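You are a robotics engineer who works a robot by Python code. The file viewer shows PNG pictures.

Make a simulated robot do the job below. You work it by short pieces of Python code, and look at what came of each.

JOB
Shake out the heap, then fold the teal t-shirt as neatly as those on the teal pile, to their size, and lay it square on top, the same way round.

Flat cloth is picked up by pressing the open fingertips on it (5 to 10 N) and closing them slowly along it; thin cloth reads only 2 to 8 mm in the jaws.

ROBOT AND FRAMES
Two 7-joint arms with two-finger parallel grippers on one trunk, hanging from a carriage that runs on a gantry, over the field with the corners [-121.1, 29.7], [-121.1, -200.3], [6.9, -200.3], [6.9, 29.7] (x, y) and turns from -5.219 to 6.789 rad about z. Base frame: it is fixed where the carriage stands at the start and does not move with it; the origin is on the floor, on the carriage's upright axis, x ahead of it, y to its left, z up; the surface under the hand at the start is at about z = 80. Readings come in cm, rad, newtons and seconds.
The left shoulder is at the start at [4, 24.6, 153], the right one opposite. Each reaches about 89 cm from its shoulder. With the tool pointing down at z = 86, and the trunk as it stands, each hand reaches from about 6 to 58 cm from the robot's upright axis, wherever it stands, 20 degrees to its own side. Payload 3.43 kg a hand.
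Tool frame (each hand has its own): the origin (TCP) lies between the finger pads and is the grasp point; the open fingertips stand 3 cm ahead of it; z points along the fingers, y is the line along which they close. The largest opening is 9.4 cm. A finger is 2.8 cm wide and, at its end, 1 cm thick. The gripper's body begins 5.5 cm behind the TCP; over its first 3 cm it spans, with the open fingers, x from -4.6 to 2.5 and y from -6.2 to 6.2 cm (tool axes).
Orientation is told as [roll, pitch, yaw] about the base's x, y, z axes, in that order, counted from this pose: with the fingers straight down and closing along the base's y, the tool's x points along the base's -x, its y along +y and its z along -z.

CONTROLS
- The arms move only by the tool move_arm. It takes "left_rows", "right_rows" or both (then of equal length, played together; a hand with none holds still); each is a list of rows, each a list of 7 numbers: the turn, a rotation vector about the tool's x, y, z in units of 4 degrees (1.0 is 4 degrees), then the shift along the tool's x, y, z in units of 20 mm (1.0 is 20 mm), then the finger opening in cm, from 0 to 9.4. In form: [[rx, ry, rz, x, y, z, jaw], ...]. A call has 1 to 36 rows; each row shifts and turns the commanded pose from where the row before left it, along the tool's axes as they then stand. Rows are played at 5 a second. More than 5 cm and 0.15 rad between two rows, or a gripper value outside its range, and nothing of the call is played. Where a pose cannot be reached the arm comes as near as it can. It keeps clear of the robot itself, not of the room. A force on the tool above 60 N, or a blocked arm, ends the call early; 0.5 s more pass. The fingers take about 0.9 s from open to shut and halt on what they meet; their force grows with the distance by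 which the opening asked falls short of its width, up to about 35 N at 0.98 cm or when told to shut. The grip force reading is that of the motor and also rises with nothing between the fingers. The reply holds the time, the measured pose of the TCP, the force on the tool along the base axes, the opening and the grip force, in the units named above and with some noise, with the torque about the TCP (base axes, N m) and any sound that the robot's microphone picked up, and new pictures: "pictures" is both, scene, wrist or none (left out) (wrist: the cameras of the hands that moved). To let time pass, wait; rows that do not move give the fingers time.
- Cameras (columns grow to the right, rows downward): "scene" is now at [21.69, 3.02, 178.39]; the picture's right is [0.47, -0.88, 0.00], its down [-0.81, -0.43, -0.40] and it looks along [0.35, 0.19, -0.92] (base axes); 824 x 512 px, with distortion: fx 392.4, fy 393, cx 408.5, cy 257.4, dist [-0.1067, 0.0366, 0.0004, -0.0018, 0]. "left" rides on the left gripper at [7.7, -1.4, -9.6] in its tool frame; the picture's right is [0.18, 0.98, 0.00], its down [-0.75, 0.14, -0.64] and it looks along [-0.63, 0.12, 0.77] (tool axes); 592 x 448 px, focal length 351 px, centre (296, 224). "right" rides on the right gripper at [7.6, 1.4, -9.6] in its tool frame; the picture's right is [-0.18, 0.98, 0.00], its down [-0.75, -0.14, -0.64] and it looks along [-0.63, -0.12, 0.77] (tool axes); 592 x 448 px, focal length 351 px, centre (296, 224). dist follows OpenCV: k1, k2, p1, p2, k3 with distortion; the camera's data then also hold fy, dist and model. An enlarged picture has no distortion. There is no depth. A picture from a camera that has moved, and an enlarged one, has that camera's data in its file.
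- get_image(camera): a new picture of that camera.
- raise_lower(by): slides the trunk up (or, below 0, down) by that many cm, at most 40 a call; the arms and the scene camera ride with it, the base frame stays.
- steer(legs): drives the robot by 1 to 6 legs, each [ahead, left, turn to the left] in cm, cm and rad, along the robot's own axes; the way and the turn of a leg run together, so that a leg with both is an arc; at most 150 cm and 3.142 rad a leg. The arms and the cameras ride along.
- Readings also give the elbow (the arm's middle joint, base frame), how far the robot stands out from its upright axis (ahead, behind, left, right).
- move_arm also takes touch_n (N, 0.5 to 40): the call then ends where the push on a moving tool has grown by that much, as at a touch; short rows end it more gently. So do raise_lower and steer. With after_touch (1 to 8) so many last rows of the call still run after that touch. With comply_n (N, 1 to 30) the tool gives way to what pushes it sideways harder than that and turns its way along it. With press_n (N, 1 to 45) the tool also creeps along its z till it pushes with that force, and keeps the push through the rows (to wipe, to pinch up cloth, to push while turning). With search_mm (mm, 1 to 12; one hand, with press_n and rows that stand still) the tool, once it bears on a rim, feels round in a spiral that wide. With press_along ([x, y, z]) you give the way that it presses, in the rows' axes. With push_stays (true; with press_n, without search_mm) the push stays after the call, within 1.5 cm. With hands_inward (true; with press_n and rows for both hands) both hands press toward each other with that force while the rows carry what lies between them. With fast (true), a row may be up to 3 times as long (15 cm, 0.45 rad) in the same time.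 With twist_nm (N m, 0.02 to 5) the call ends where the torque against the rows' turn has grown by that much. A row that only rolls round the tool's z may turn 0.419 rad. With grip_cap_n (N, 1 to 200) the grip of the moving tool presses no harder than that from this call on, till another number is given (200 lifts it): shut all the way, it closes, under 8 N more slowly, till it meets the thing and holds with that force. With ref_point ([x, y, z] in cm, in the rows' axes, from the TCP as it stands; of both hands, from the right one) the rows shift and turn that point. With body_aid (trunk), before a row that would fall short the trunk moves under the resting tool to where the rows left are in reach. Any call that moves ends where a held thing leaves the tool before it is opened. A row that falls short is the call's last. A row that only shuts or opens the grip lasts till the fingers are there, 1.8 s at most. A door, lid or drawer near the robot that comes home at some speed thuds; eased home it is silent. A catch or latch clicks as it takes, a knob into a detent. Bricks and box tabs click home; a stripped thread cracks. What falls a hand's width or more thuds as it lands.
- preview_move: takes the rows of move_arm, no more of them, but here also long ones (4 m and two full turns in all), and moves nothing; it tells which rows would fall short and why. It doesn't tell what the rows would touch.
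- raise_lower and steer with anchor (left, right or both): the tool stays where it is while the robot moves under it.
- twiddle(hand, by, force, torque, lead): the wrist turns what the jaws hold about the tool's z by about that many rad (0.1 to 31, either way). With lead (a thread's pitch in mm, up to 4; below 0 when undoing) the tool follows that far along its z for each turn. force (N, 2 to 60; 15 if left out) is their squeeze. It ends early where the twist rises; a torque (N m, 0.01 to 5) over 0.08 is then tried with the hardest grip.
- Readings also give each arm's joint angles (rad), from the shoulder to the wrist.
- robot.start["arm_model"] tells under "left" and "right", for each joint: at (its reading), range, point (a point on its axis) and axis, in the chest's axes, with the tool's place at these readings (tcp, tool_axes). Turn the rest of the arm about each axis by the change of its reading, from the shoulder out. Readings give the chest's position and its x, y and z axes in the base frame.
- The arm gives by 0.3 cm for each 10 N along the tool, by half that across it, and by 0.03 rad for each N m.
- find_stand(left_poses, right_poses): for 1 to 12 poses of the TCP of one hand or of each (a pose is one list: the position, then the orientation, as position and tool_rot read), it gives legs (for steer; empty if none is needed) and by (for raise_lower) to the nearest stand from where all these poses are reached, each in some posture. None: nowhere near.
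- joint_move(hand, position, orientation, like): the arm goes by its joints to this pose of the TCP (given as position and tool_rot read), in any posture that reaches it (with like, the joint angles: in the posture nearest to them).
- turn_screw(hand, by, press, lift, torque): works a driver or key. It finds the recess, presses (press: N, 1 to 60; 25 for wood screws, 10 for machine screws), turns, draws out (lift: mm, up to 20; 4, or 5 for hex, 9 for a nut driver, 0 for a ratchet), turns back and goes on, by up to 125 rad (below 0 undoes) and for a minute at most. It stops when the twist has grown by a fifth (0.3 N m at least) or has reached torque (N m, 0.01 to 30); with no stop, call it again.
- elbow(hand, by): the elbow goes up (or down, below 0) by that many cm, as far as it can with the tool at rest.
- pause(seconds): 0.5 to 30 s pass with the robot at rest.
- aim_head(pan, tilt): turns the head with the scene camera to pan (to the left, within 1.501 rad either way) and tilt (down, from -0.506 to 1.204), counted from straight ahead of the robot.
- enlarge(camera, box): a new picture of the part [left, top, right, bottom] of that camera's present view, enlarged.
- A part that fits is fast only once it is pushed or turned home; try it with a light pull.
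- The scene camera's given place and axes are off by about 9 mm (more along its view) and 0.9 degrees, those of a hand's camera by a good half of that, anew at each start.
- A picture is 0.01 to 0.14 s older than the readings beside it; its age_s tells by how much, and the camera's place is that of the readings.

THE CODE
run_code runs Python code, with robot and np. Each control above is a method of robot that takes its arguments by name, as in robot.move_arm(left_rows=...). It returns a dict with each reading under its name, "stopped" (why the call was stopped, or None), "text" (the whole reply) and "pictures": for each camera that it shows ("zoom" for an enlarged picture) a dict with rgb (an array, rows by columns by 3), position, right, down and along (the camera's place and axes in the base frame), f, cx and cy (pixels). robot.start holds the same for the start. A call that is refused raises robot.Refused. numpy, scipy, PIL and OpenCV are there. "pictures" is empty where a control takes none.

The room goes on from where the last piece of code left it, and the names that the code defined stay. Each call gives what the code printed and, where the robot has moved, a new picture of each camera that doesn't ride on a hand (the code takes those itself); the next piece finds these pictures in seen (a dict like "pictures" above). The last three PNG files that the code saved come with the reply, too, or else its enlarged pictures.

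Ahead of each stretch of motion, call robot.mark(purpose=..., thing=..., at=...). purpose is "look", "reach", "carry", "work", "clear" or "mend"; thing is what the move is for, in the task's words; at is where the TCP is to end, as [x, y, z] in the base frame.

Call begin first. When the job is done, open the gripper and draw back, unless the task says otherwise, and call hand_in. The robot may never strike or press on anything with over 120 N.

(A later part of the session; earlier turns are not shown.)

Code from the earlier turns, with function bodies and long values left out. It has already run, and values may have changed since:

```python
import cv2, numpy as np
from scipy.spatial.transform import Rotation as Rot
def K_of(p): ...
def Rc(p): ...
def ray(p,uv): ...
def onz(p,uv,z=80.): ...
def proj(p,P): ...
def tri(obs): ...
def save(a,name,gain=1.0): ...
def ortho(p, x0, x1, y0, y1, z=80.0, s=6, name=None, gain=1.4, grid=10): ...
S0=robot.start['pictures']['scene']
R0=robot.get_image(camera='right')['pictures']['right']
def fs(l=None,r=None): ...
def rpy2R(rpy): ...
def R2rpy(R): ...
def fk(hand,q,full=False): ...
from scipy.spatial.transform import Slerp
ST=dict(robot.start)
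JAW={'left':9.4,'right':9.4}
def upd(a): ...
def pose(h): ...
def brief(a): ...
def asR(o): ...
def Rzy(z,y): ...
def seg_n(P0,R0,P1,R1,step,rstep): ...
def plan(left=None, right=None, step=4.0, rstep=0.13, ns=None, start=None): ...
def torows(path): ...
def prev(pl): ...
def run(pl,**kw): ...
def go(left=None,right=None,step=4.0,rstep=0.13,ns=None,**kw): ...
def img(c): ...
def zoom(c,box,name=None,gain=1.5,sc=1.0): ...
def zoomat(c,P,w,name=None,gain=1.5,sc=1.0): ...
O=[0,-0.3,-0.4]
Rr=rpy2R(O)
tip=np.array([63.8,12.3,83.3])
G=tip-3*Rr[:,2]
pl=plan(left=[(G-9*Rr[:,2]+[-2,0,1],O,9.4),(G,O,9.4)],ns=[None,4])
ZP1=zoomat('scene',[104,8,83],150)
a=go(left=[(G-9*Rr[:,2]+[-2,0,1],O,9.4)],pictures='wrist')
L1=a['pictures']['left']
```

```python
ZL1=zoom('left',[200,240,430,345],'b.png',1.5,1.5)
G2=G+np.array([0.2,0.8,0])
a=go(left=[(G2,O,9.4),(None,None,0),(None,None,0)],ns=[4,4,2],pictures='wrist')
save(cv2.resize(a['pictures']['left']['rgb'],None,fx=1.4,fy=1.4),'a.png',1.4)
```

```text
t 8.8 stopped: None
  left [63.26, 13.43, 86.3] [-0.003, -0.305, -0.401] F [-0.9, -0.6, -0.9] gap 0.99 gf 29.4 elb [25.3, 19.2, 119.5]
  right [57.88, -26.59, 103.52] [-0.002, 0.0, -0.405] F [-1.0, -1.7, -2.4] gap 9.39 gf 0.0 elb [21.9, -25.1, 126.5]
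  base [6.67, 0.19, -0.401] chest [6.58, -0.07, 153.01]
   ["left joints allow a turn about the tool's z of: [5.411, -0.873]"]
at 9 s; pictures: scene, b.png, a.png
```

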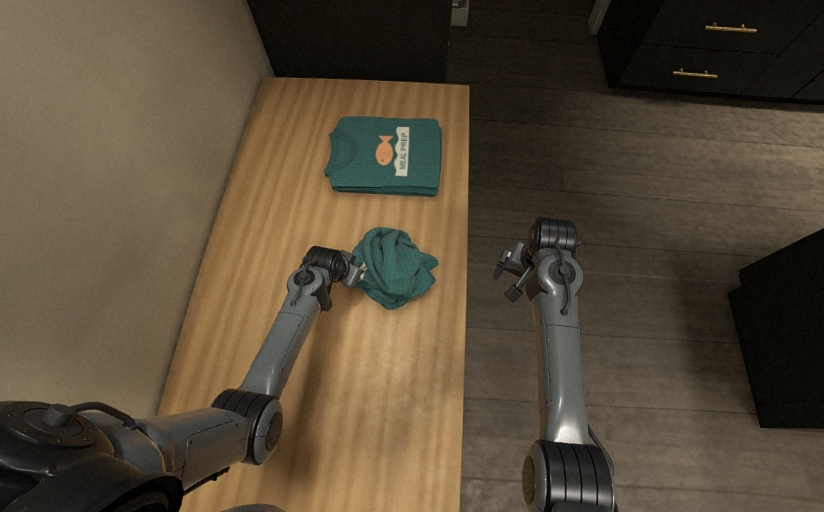

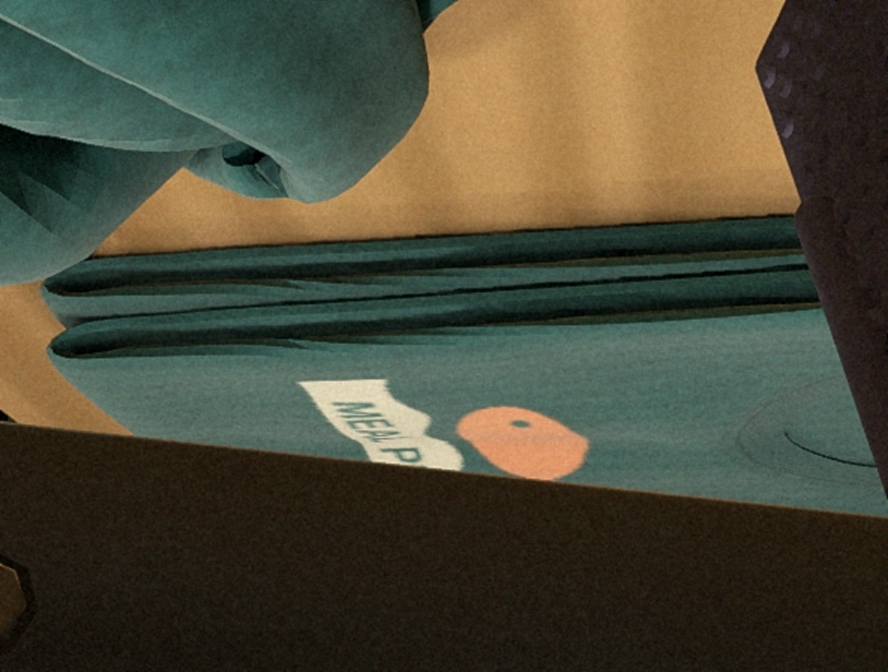

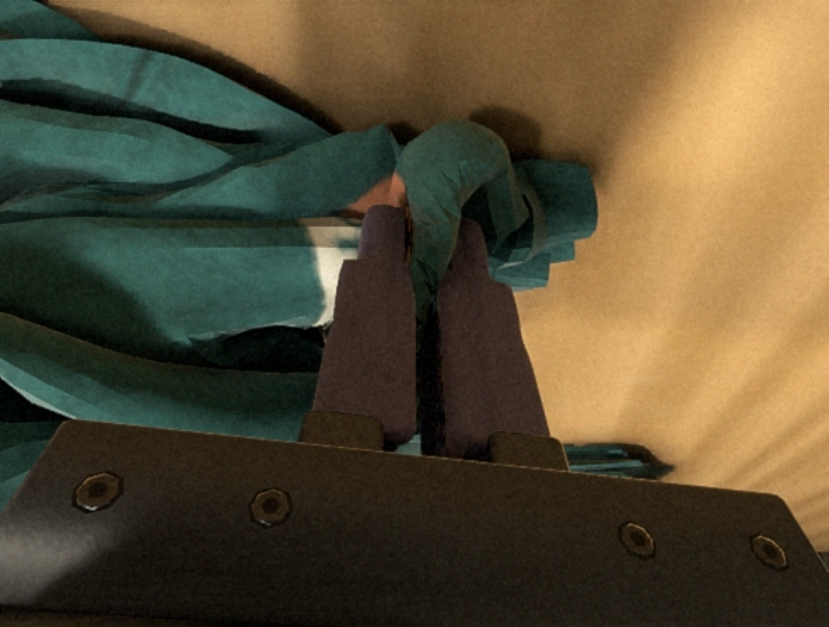

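```python
print('pile eye',tri([(ZL1,[519/1.5,424/1.5]),(ZP1,proj(ZP1,[[99.0,7.9,83.5]])[0])]))
pl=plan(left=[([62,8,120],[0,-0.7,-0.4],0),([70,-2,160],[0,-1.35,-0.4],0)],step=4.7)
prev(pl)
robot.mark(purpose='work',thing='teal t-shirt (lift and shake out)',at=[70,-2,160])
a=run(pl)
a=brief(robot.aim_head(pan=0.42,tilt=0.86))
save(img('right')['rgb'],'r.png',1.2)
```

```text
pile eye (array([98.46,  8.79, 84.91]), [1.12, 1.12])
preview 17 rows: every row is in reach
t 15.0 stopped: None
  left [69.85, -2.3, 159.92] [0.035, -1.349, -0.429] F [0.4, 0.6, -7.3] gap 0.99 gf 29.2 elb [50.5, 35.4, 157.4]
  right [57.86, -26.58, 103.5] [-0.002, 0.0, -0.405] F [-0.7, -1.1, -0.6] gap 9.39 gf 0.0 elb [21.9, -25.1, 126.7]
  base [6.67, 0.19, -0.401] chest [6.56, -0.07, 153.17]
   ["left joints allow a turn about the tool's z of: [5.585, -0.524]"]
t 16.5 stopped: None
  left [69.85, -2.29, 159.85] [0.033, -1.349, -0.428] F [0.3, 0.8, -7.5] gap 0.99 gf 28.9 elb [50.5, 35.4, 157.4]
  right [57.87, -26.58, 103.52] [0.0, 0.0, -0.405] F [-0.8, -1.3, -0.7] gap 9.39 gf 0.0 elb [21.9, -25.1, 126.7]
  base [6.67, 0.19, -0.401] chest [6.57, -0.07, 153.18]
at 17 s; pictures: scene, r.png
```

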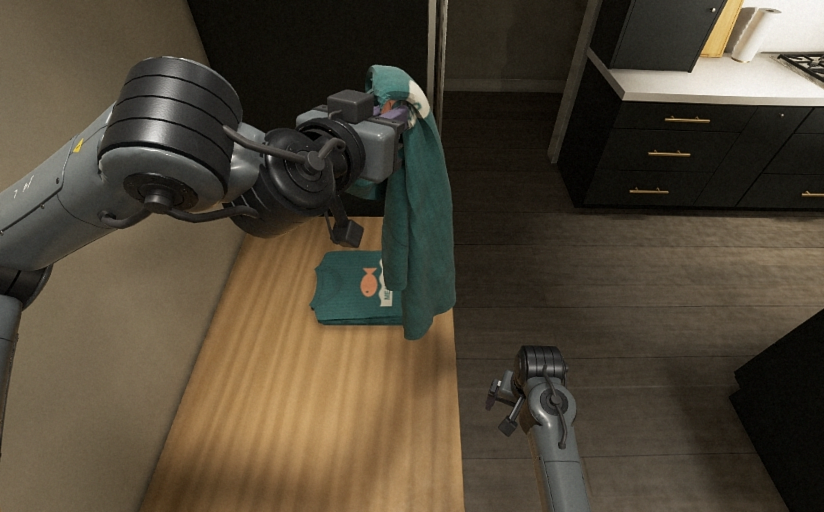

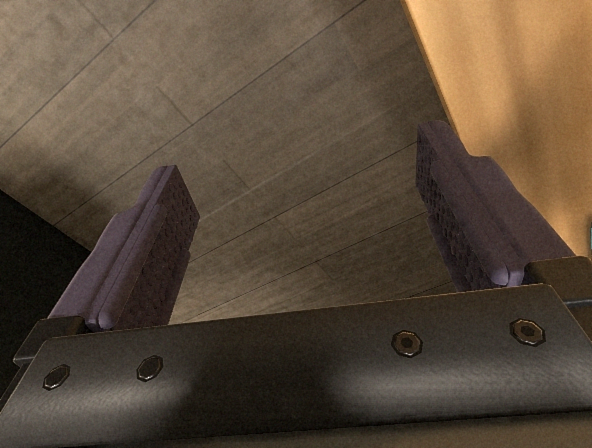

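```python
S2=img('scene')
za=zoom('scene',[300,195,540,345],'a.png',2.3,1.4)
zb=zoom('scene',[280,55,540,215],'b.png',2.0,1.4)
L2=img('left'); save(cv2.resize(L2['rgb'],None,fx=1.6,fy=1.6),'c.png',1.6)
print(S2['position'])
for z in (95,100,105,110): print(z,onz(S2,[[412,340],[452,305],[395,290]],z)[:,:2].ravel())
```

```text
[ 29.98  -6.21 180.92]
95 [ 77.33  -6.26  87.79 -16.64  92.4   -1.49]
100 [ 74.57  -6.26  84.43 -16.03  88.77  -1.76]
105 [ 71.82  -6.25  81.06 -15.42  85.14  -2.04]
110 [ 69.06  -6.25  77.7  -14.82  81.5   -2.31]
at 19 s; pictures: a.png, b.png, c.png
```

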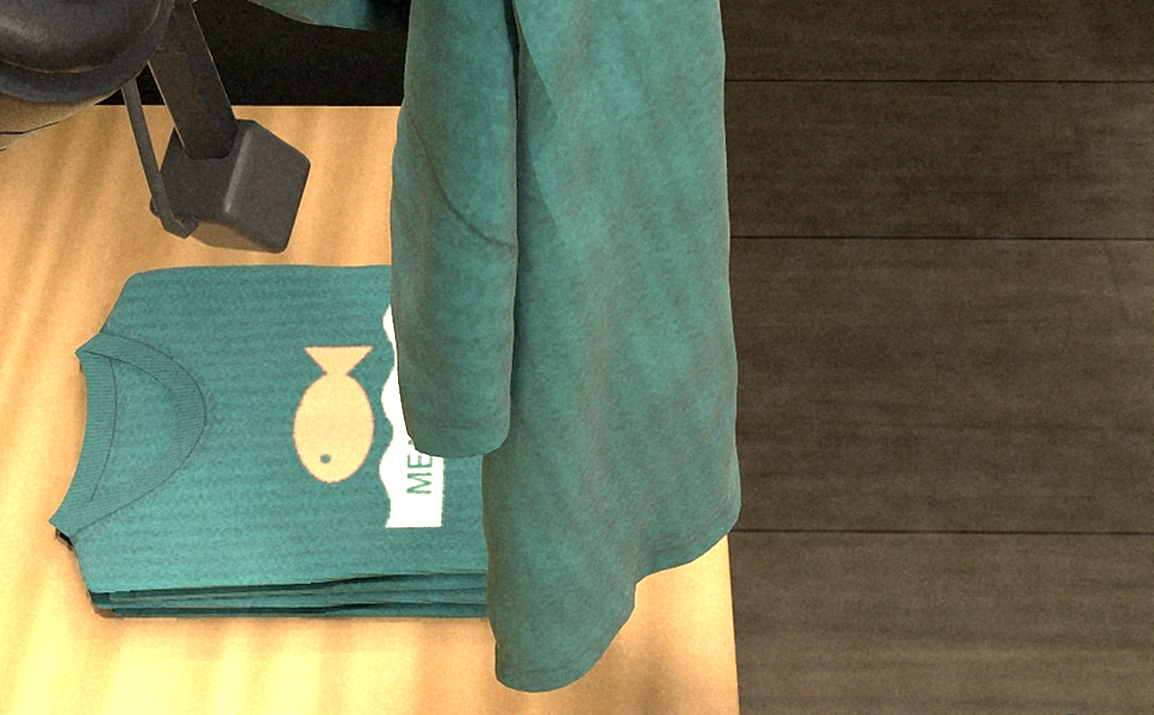

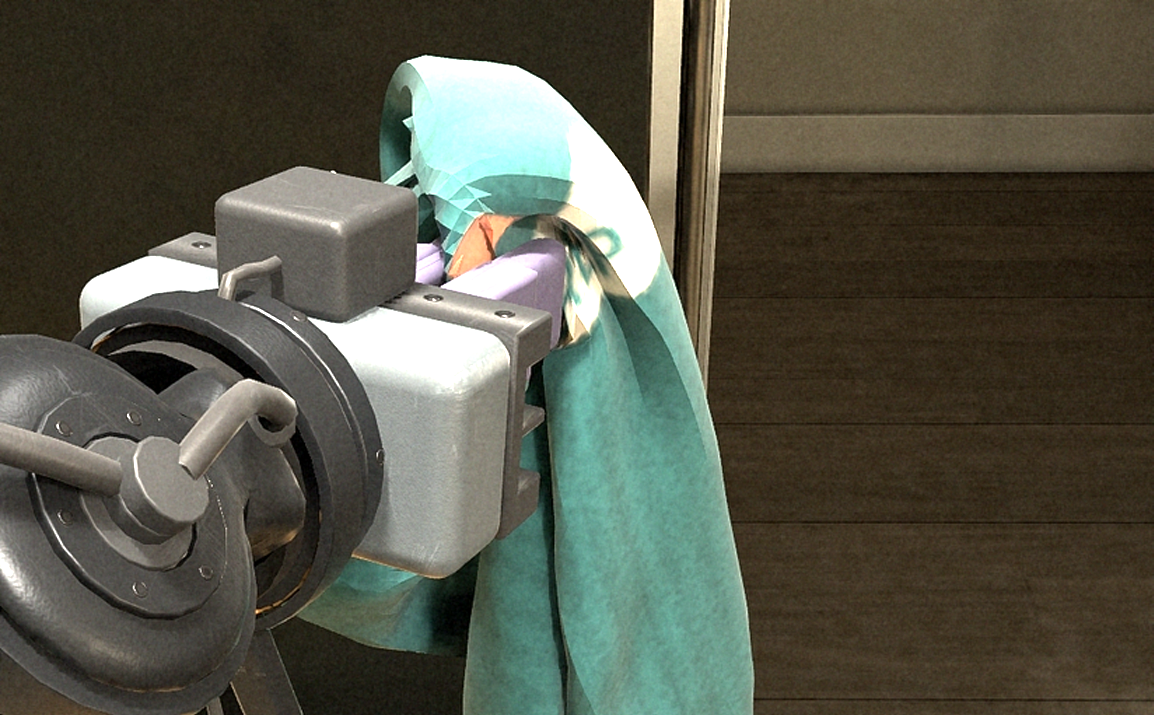

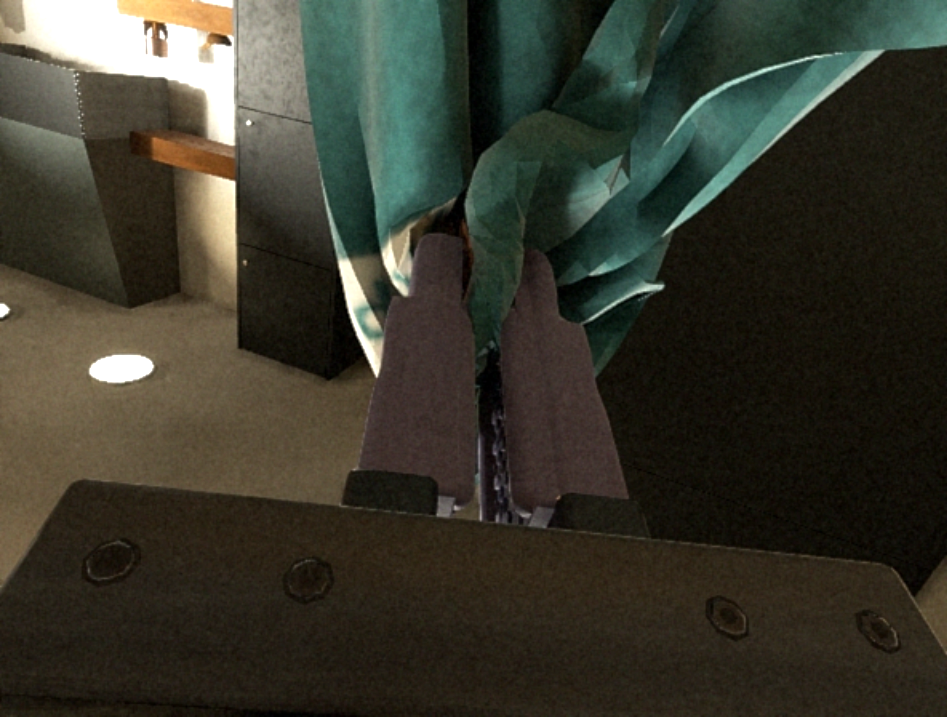

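```python
robot.mark(purpose='reach',thing='hem corner of the teal t-shirt',at=[71,-6,106])
a=brief(robot.raise_lower(by=-20,anchor='both'))
S3=img('scene')
za3=zoom('scene',[290,110,550,272],'a.png',2.3,1.4)
```

```text
t 21.2 stopped: None
  left [69.82, -2.27, 159.91] [0.035, -1.349, -0.431] F [0.6, 0.1, -4.0] gap 0.99 gf 29.0 elb [49.6, 32.5, 151.9]
  right [57.84, -26.57, 103.58] [0.0, 0.0, -0.405] F [0.7, -1.3, -0.1] gap 9.39 gf 0.1 elb [22.7, -25.2, 114.0]
  base [6.67, 0.19, -0.401] chest [6.57, -0.07, 139.79]
   ['right hand out of reach, approached as far as the arm can: row 1']
at 21 s; pictures: scene, a.png
```

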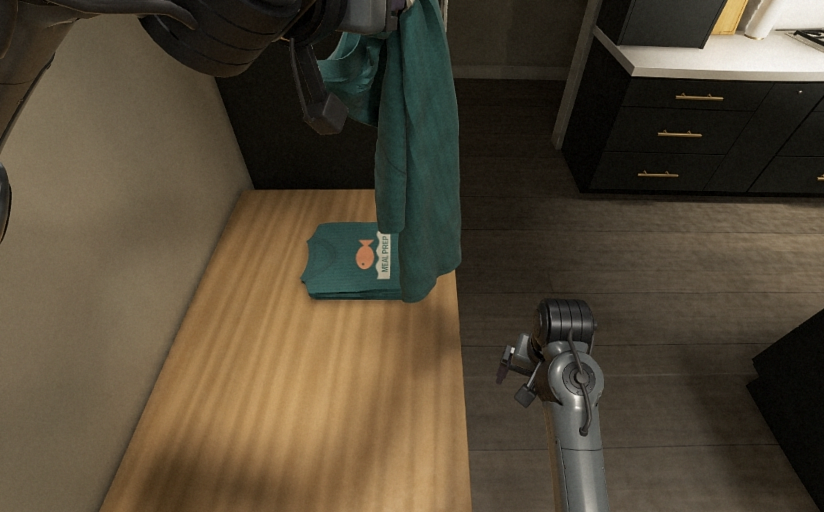

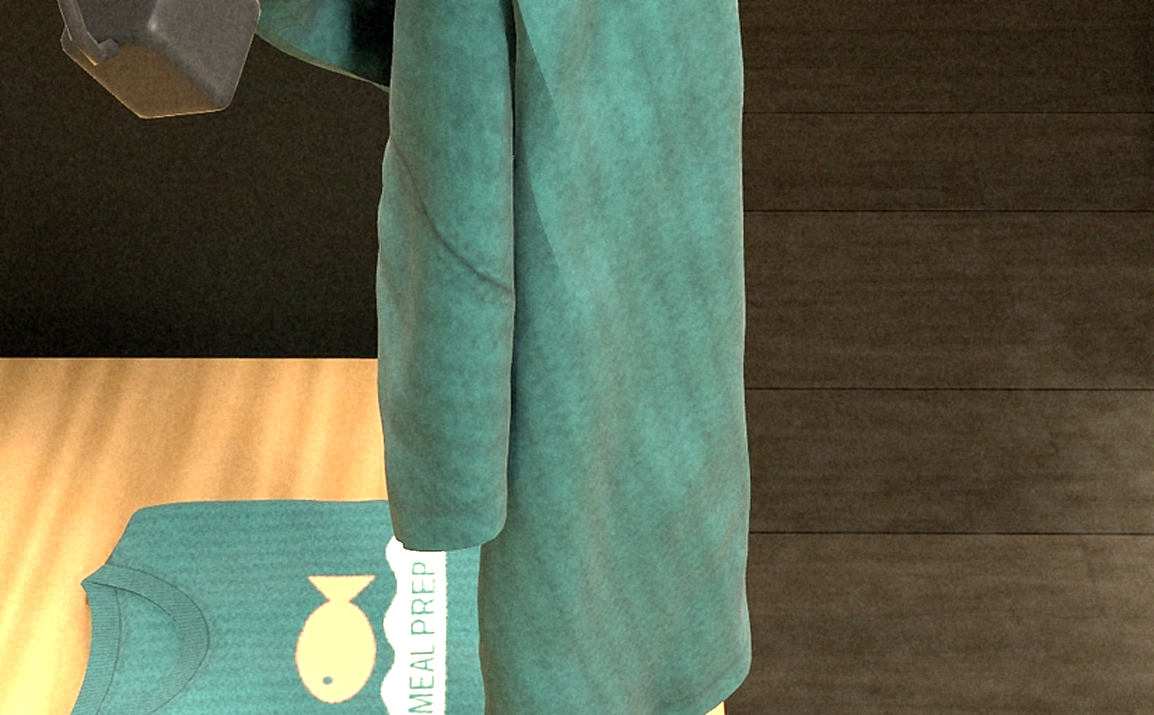

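```python
zh3=zoom('scene',[365,225,500,309],'a.png',2.8,1.4)
print(tri([(za,[535/1.4,691/1.4]),(S3,[412,303])]))
print('notch',tri([(za,[637/1.4,582/1.4]),(S3,[437,277])]))
print('far',tri([(za,[738/1.4,520/1.4]),(S3,[461,262])]))
print('sleeve',tri([(za,[470/1.4,456/1.4]),(za3,[440/1.4,551/1.4])]))
print(ST['right_joint angles'],ST['left_joint angles'])
```

```text
(array([ 68.07,  -6.18, 111.38]), [0.02, 0.02])
notch (array([ 72.26, -10.48, 113.35]), [0.01, 0.01])
far (array([ 74.59, -14.76, 114.74]), [0.06, 0.06])
sleeve (array([ 66.98,  -3.41, 129.53]), [0.46, 0.46])
[0.585, -0.208, -0.302, 1.281, 0.0, -1.897, 0.365] [2.011, 0.796, -1.134, 1.847, -1.464, -0.649, 2.442]
at 21 s; pictures: a.png
```

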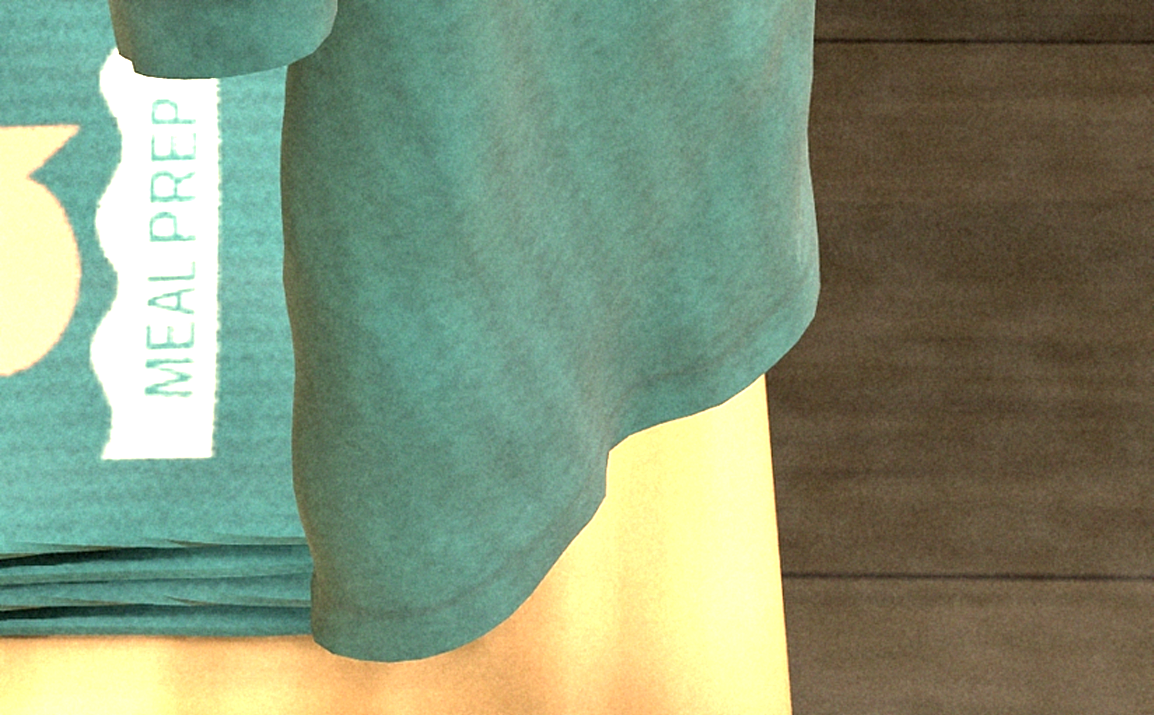

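```python
pl=plan(right=[([55,-9,103],[0,-1.5,0.15],9.4)],step=4.5,rstep=0.145)
prev(pl)
a=run(pl,pictures='wrist')
R4=a['pictures']['right']; save(cv2.resize(R4['rgb'],None,fx=1.6,fy=1.6),'a.png',1.5)
```

```text
preview 11 rows: every row is in reach
t 24.1 stopped: None
  left [69.82, -2.28, 159.89] [0.033, -1.349, -0.429] F [-0.3, 0.9, -3.0] gap 0.99 gf 28.8 elb [49.6, 32.5, 151.9]
  right [54.97, -8.99, 103.02] [-0.065, -1.496, 0.209] F [1.5, 0.0, -0.1] gap 9.39 gf 0.0 elb [8.2, -32.6, 107.7]
  base [6.66, 0.19, -0.401] chest [6.57, -0.08, 139.79]
   ["right joints allow a turn about the tool's z of: [2.793, -4.014]"]
at 24 s; pictures: scene, a.png
```

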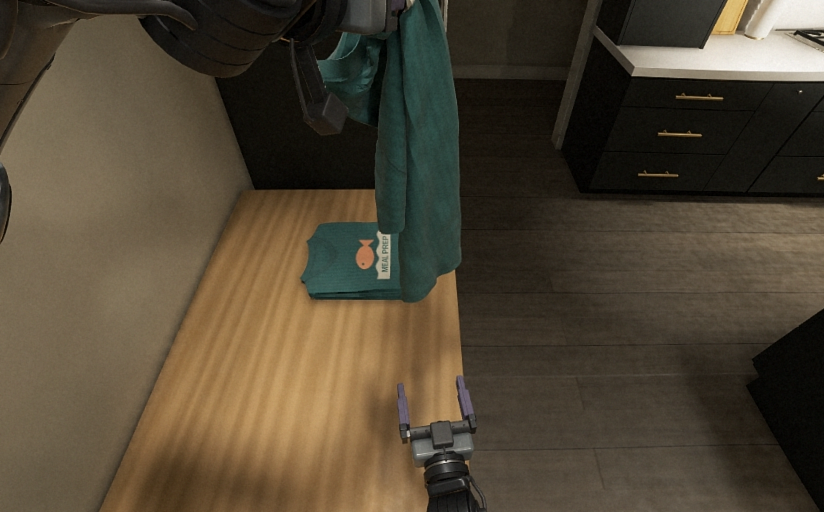

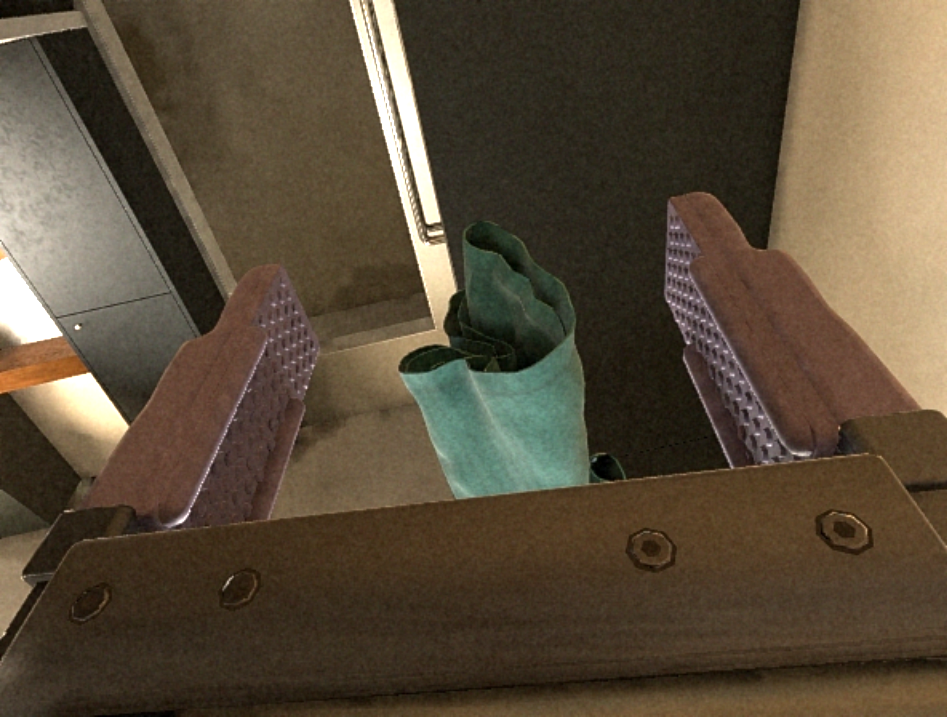

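```python
zr4=zoom('right',[225,125,405,261],'a.png',2.6,1.9)
zr4b=zoom('right',[260,128,380,219],'b.png',3.5,1.9)
print({k:v for k,v in zr4.items() if k!='rgb'})
```

```text
{'position': array([44.77, -9.  , 96.11]), 'right': array([-0.13,  0.97,  0.18]), 'down': array([-0.56, -0.22,  0.8 ]), 'along': array([0.82, 0.  , 0.57]), 'f': 1153.1, 'cx': 233.5, 'cy': 326.0, 'age_s': 0.044}
at 24 s; pictures: a.png, b.png
```

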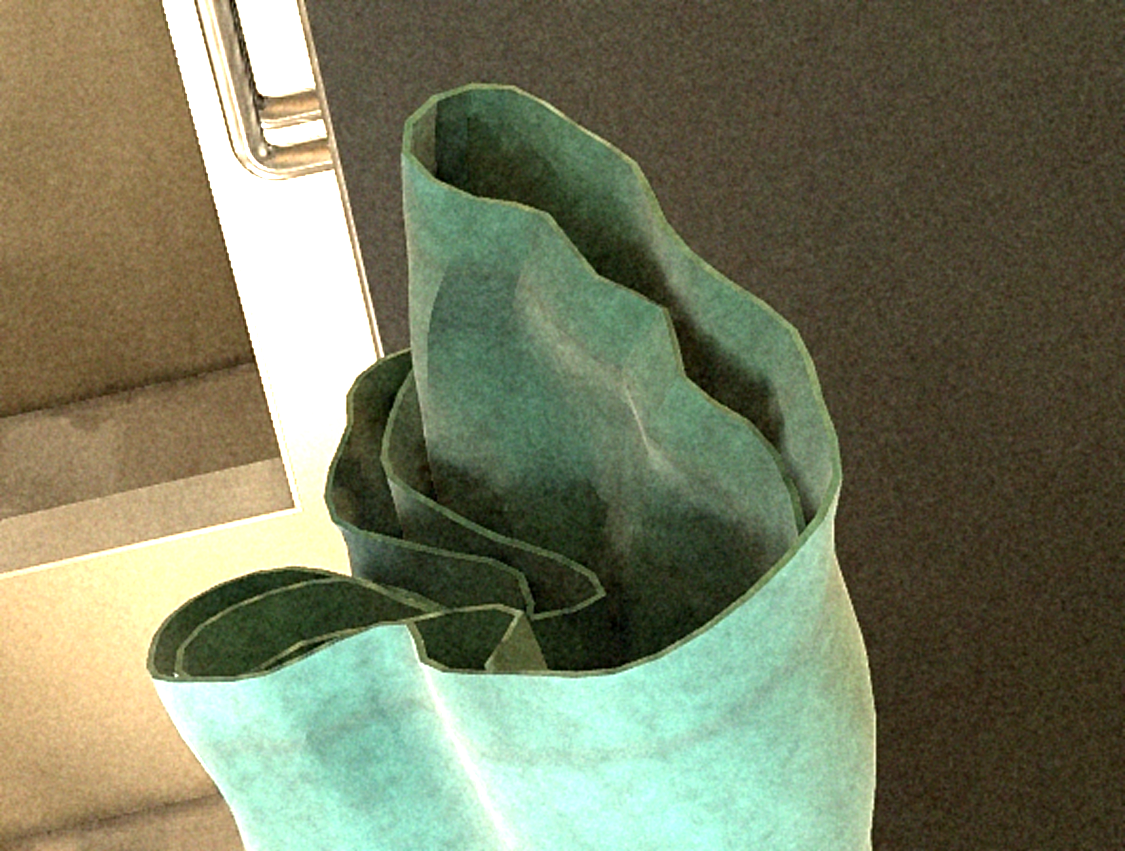

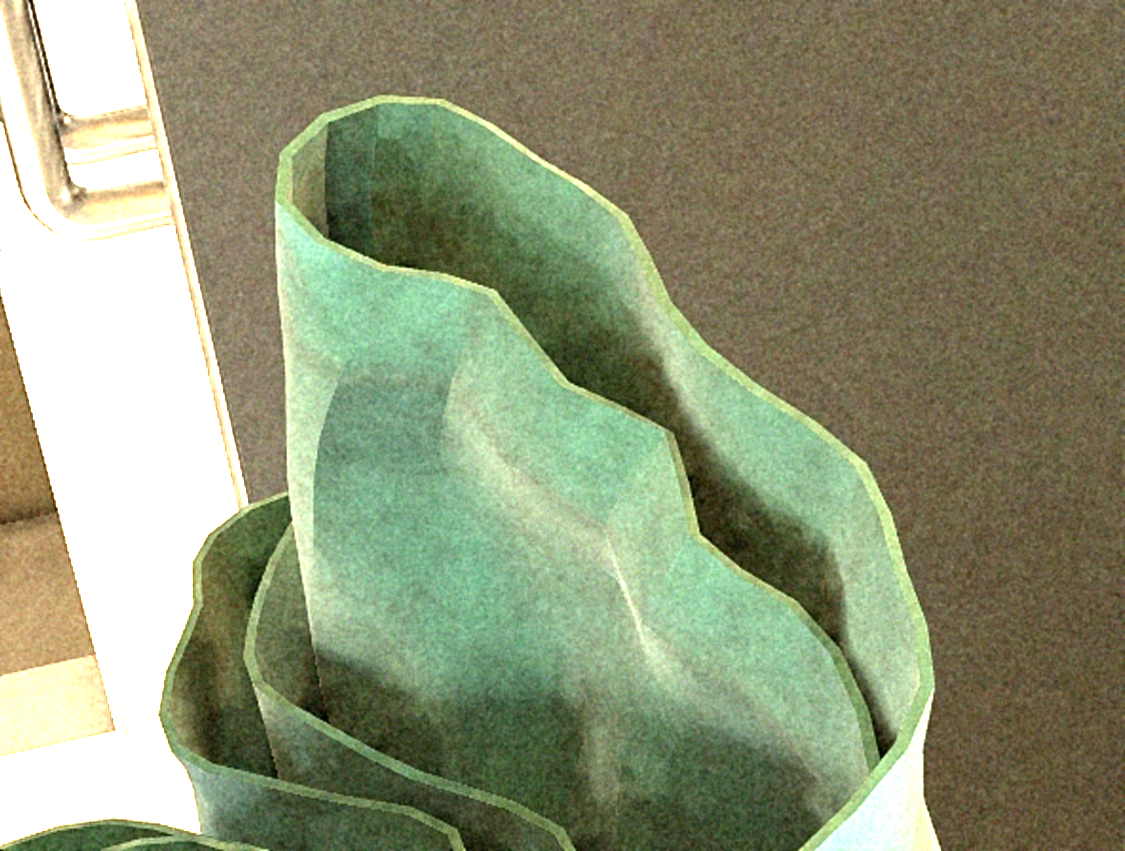

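```python
for z in (106,107,108,109,110,111): print(z,onz(zr4,np.array([[440,100],[640,165],[835,470],[600,675]])/1.9,z)[:,:2].ravel())
RR1=Rzy([0.72,0.62,0.25],[-0.65,0.76,0])
print(R2rpy(RR1))
pl=plan(left=[([60,-4,170],[0,-1.3,-1.85],0)],right=[([43,-24,109],RR1,9.4)],step=4,rstep=0.11)
a=prev(pl)
```

```text
106 [69.39 -7.58 66.39 -5.79 59.78 -5.53 57.78 -7.89]
107 [71.88 -7.44 68.57 -5.46 61.3  -5.17 59.09 -7.78]
108 [74.37 -7.29 70.76 -5.14 62.81 -4.82 60.41 -7.67]
109 [76.86 -7.15 72.95 -4.81 64.33 -4.47 61.72 -7.56]
110 [79.35 -7.   75.13 -4.49 65.85 -4.12 63.04 -7.44]
111 [81.84 -6.86 77.32 -4.16 67.36 -3.77 64.35 -7.33]
[-3.14 -1.31 -2.43]
preview 14 rows: every row is in reach
at 24 s; pictures: scene
```

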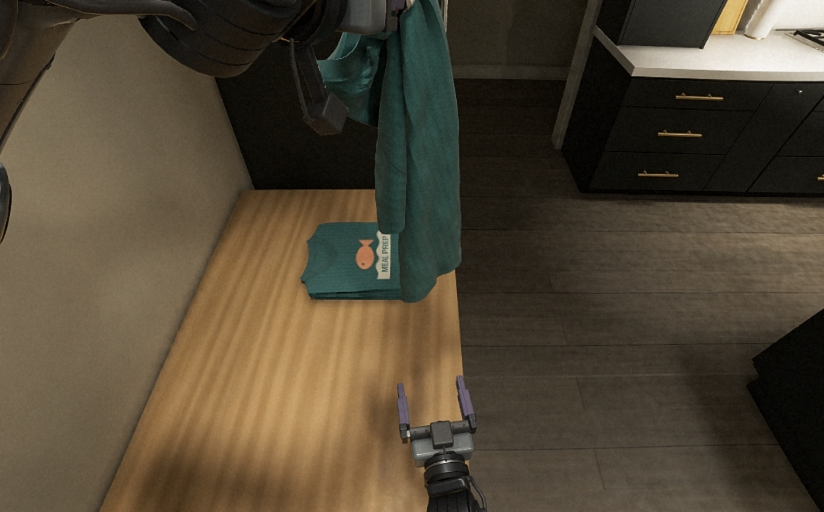

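```python
RR1=Rzy([0.5,0.82,0.27],[-0.85,0.52,0])
pl=plan(left=[([60,-4,170],[0,-1.3,-1.85],0)],right=[([49,-27,112],RR1,9.4)],step=4,rstep=0.11)
a=prev(pl)
a=run(pl)
S5=img('scene'); R5=img('right'); save(cv2.resize(R5['rgb'],None,fx=1.6,fy=1.6),'a.png',1.5)
zs5=zoomat('scene',[56,-11,123],200,'b.png',2.5,1.4)
zr5=zoomat('right',[56,-11,122],220,'c.png',2.0,1.9)
```

```text
preview 14 rows: every row is in reach
t 27.6 stopped: None
  left [59.99, -3.92, 170.0] [0.01, -1.304, -1.862] F [0.7, -0.6, -1.2] gap 0.9 gf 26.5 elb [48.0, 32.3, 155.1]
  right [49.09, -27.15, 111.84] [3.136, -1.29, -2.107] F [0.8, -0.2, 1.8] gap 9.39 gf 0.0 elb [6.6, -50.7, 119.0]
  base [6.67, 0.19, -0.401] chest [6.55, -0.06, 139.54]
   ["left joints allow a turn about the tool's z of: [5.76, -1.745]", "right joints allow a turn about the tool's z of: [2.793, -4.712]"]
at 31 s; pictures: scene, a.png, b.png, c.png
```

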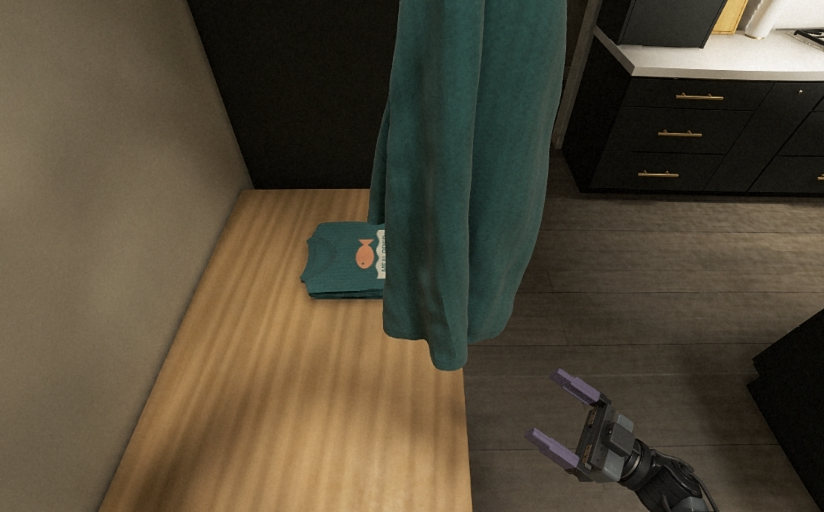

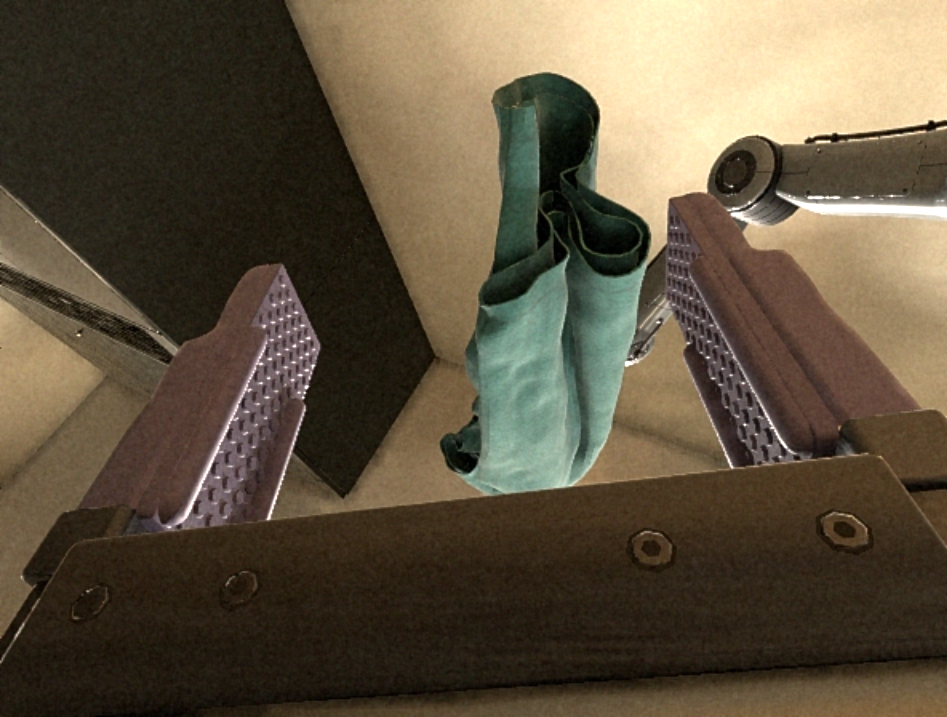

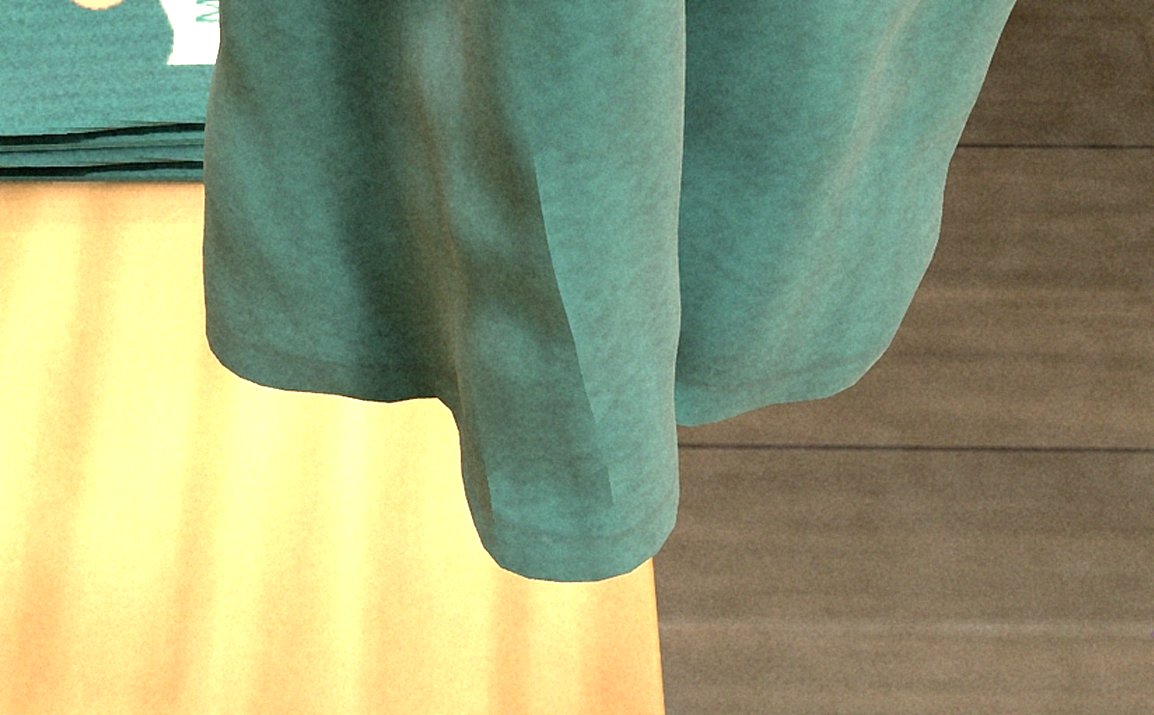

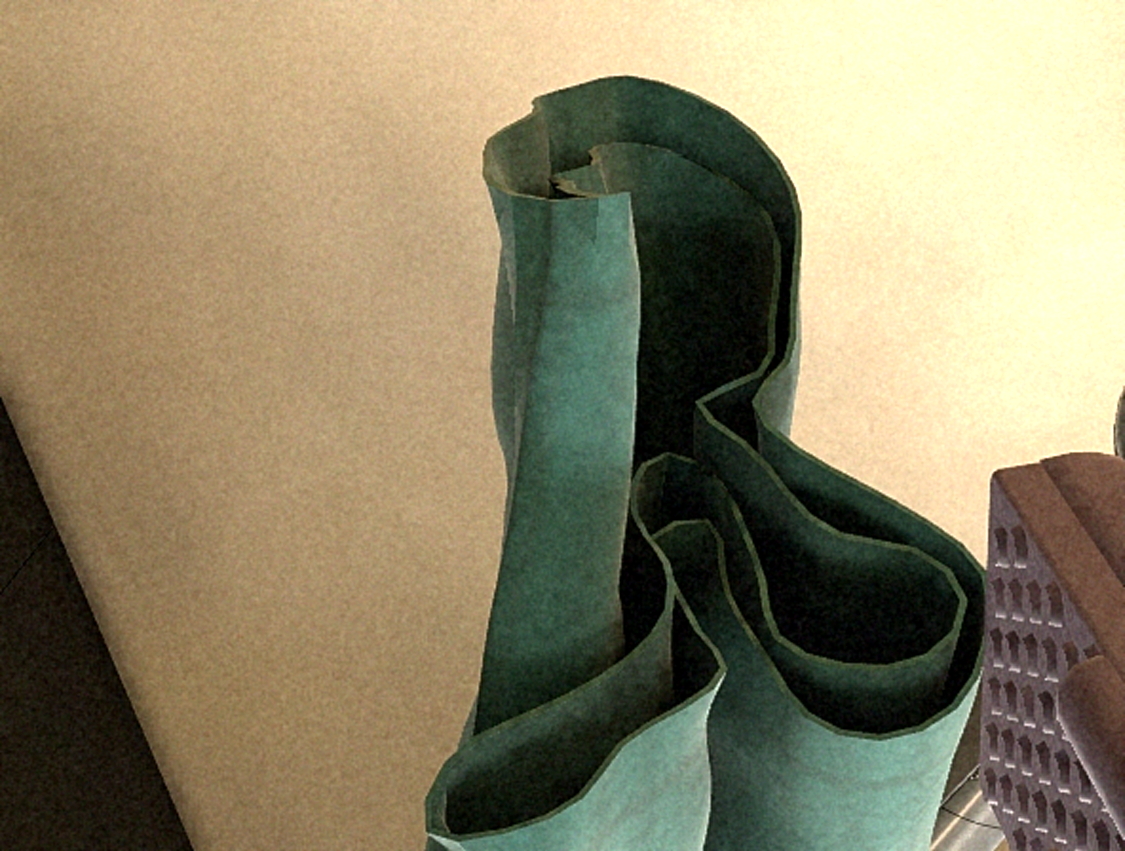

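```python
def epi(pa,uva,pb,zs):
    for z in zs:
        P=onz(pa,[uva],z)[0]; print('  ',P,proj(pb,P)[0])
def sc(z,k):
    q=dict(z); q['f']=z['f']*k; q['cx']=(z['cx']+.5)*k-.5; q['cy']=(z['cy']+.5)*k-.5; return q
zr5s=sc(zr5,1.9); zs5s=sc(zs5,1.4)
print('pleat',tri([(zr5s,[870,737]),(zs5s,[580,582])]))
print('B'); epi(zr5s,[428,828],zs5s,[119,120,121,122,123,124,125])
print('B kink'); epi(zr5s,[724,668],zs5s,[119,120,121,122,123,124,125])
print('A'); epi(zr5s,[560,198],zs5s,[116,117,118,119,120,121])
zb_=zoom('right',[275,140,395,290],'a.png',2.0,2)
zc_=zoom('scene',[450,210,570,350],'b.png',2.5,2)
```

```text
pleat (array([ 49.61, -11.12, 126.51]), [0.97, 0.97])
B
   [ 52.85 -21.34 119.  ] [1013.05  565.51]
   [ 53.35 -20.7  120.  ] [991.05 525.68]
   [ 53.85 -20.05 121.  ] [968.69 485.18]
   [ 54.35 -19.41 122.  ] [945.94 444.  ]
   [ 54.85 -18.76 123.  ] [922.81 402.1 ]
   [ 55.34 -18.12 124.  ] [899.27 359.49]
   [ 55.84 -17.47 125.  ] [875.33 316.13]
B kink
   [ 50.44 -17.75 119.  ] [872.84 663.48]
   [ 50.8 -16.9 120. ] [840.42 629.12]
   [ 51.15 -16.05 121.  ] [807.31 594.04]
   [ 51.51 -15.19 122.  ] [773.5 558.2]
   [ 51.87 -14.34 123.  ] [738.96 521.6 ]
   [ 52.23 -13.49 124.  ] [703.66 484.19]
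   [ 52.58 -12.63 125.  ] [667.59 445.97]
A
   [ 54.48 -13.26 116.  ] [647.14 551.91]
   [ 55.19 -11.91 117.  ] [594.49 505.79]
   [ 55.91 -10.56 118.  ] [541.31 459.21]
   [ 56.63  -9.21 119.  ] [487.59 412.16]
   [ 57.35  -7.86 120.  ] [433.33 364.63]
   [ 58.07  -6.51 121.  ] [378.51 316.61]
at 31 s; pictures: a.png, b.png
```

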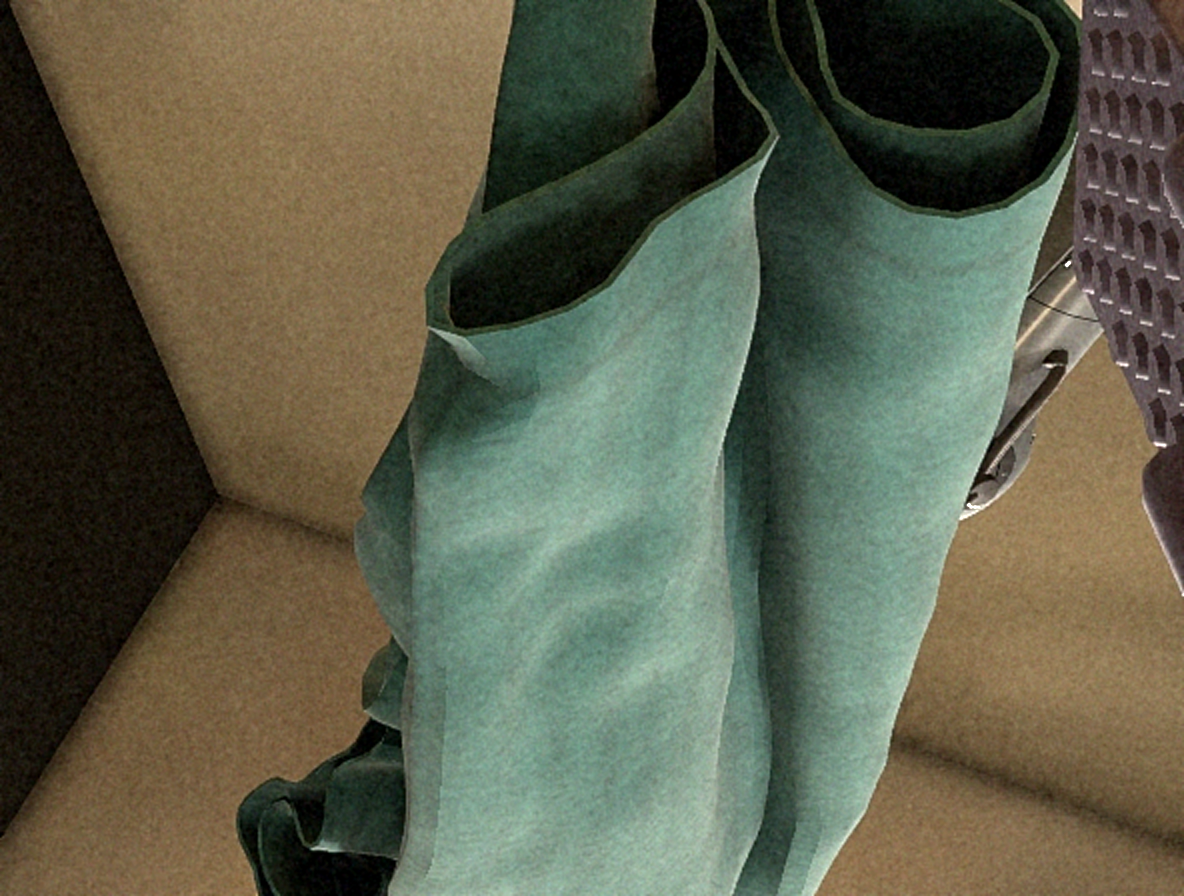

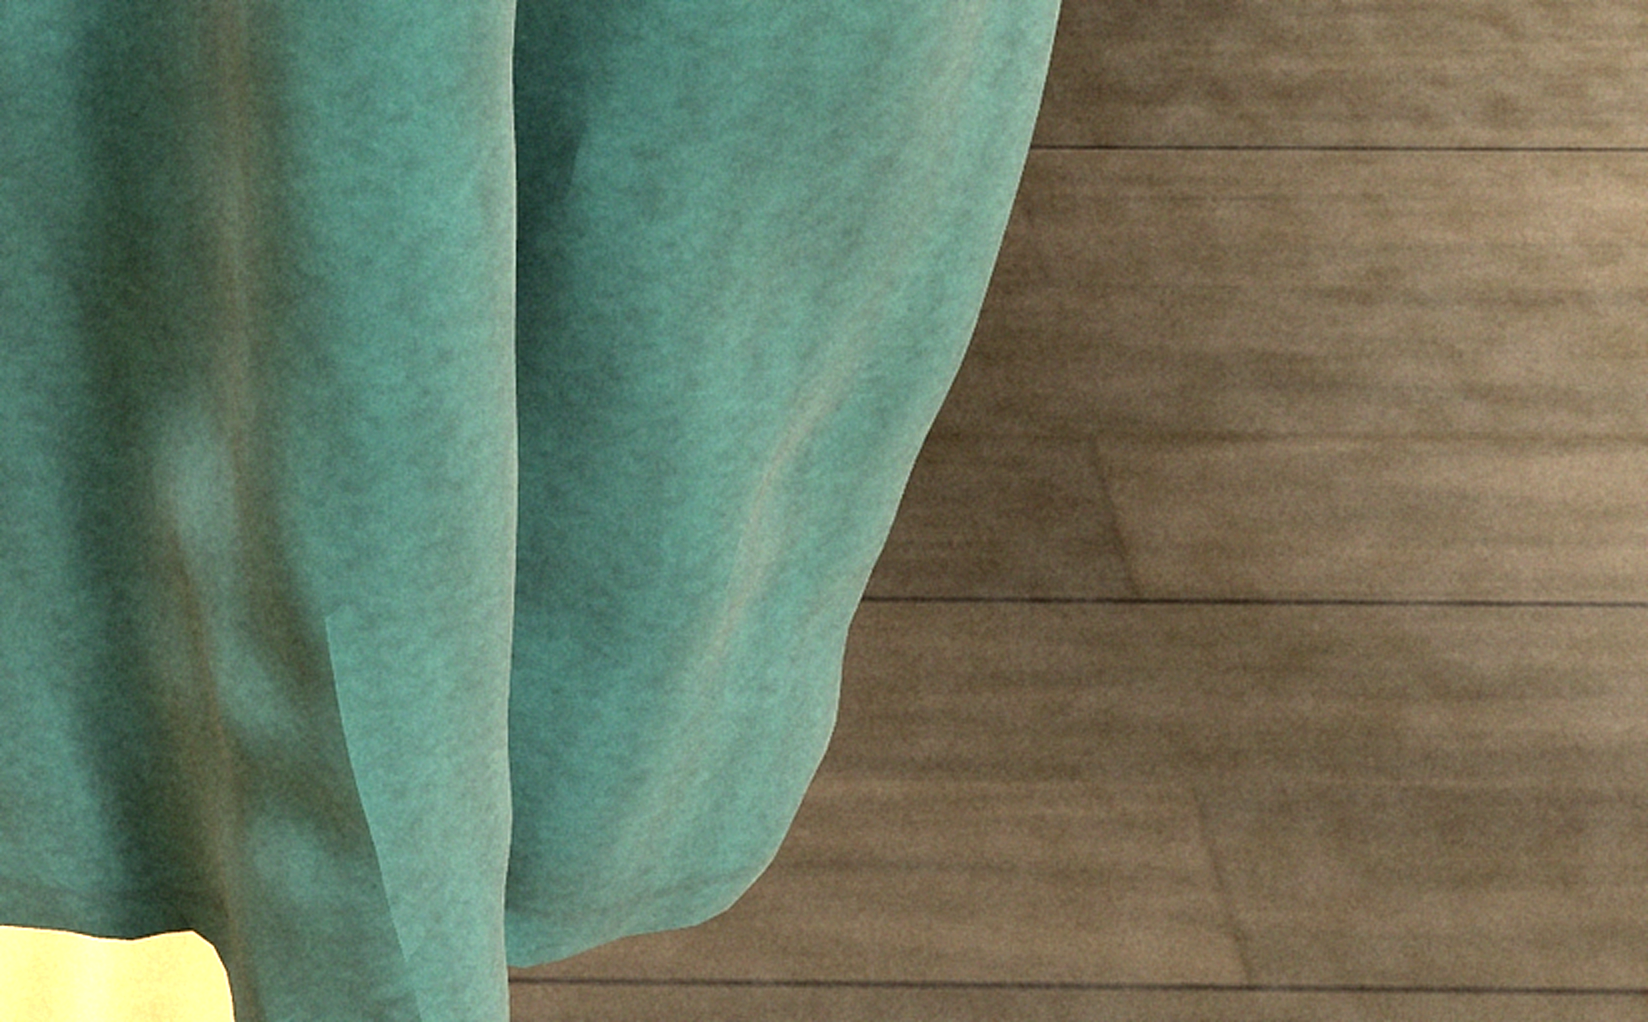

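```python
RB=Rzy([0.1,0.65,0.75],[-0.8,-0.6,0])
Bg=np.array([55.6,-15.0,128.2])
pl=plan(right=[(Bg-7.5*RB[:,2],RB,6.5)],step=3,rstep=0.12)
prev(pl)
a=run(pl)
S6=img('scene'); R6=img('right'); save(cv2.resize(R6['rgb'],None,fx=1.6,fy=1.6),'a.png',1.5)
zs6=sc(zoomat('scene',[55,-16,124],220,'b.png',2.5,1.4),1.4)
```

```text
preview 9 rows: every row is in reach
t 32.8 stopped: None
  left [60.02, -3.94, 169.97] [0.01, -1.304, -1.861] F [1.0, 0.2, -2.3] gap 0.9 gf 26.3 elb [48.0, 32.4, 155.1]
  right [54.88, -19.84, 122.52] [2.646, -0.552, -0.927] F [-0.6, 2.6, 2.1] gap 6.51 gf 0.1 elb [18.1, -38.9, 114.4]
  base [6.67, 0.19, -0.401] chest [6.56, -0.08, 139.55]
   ["right joints allow a turn about the tool's z of: [2.443, -6.109]"]
at 33 s; pictures: scene, a.png, b.png
```

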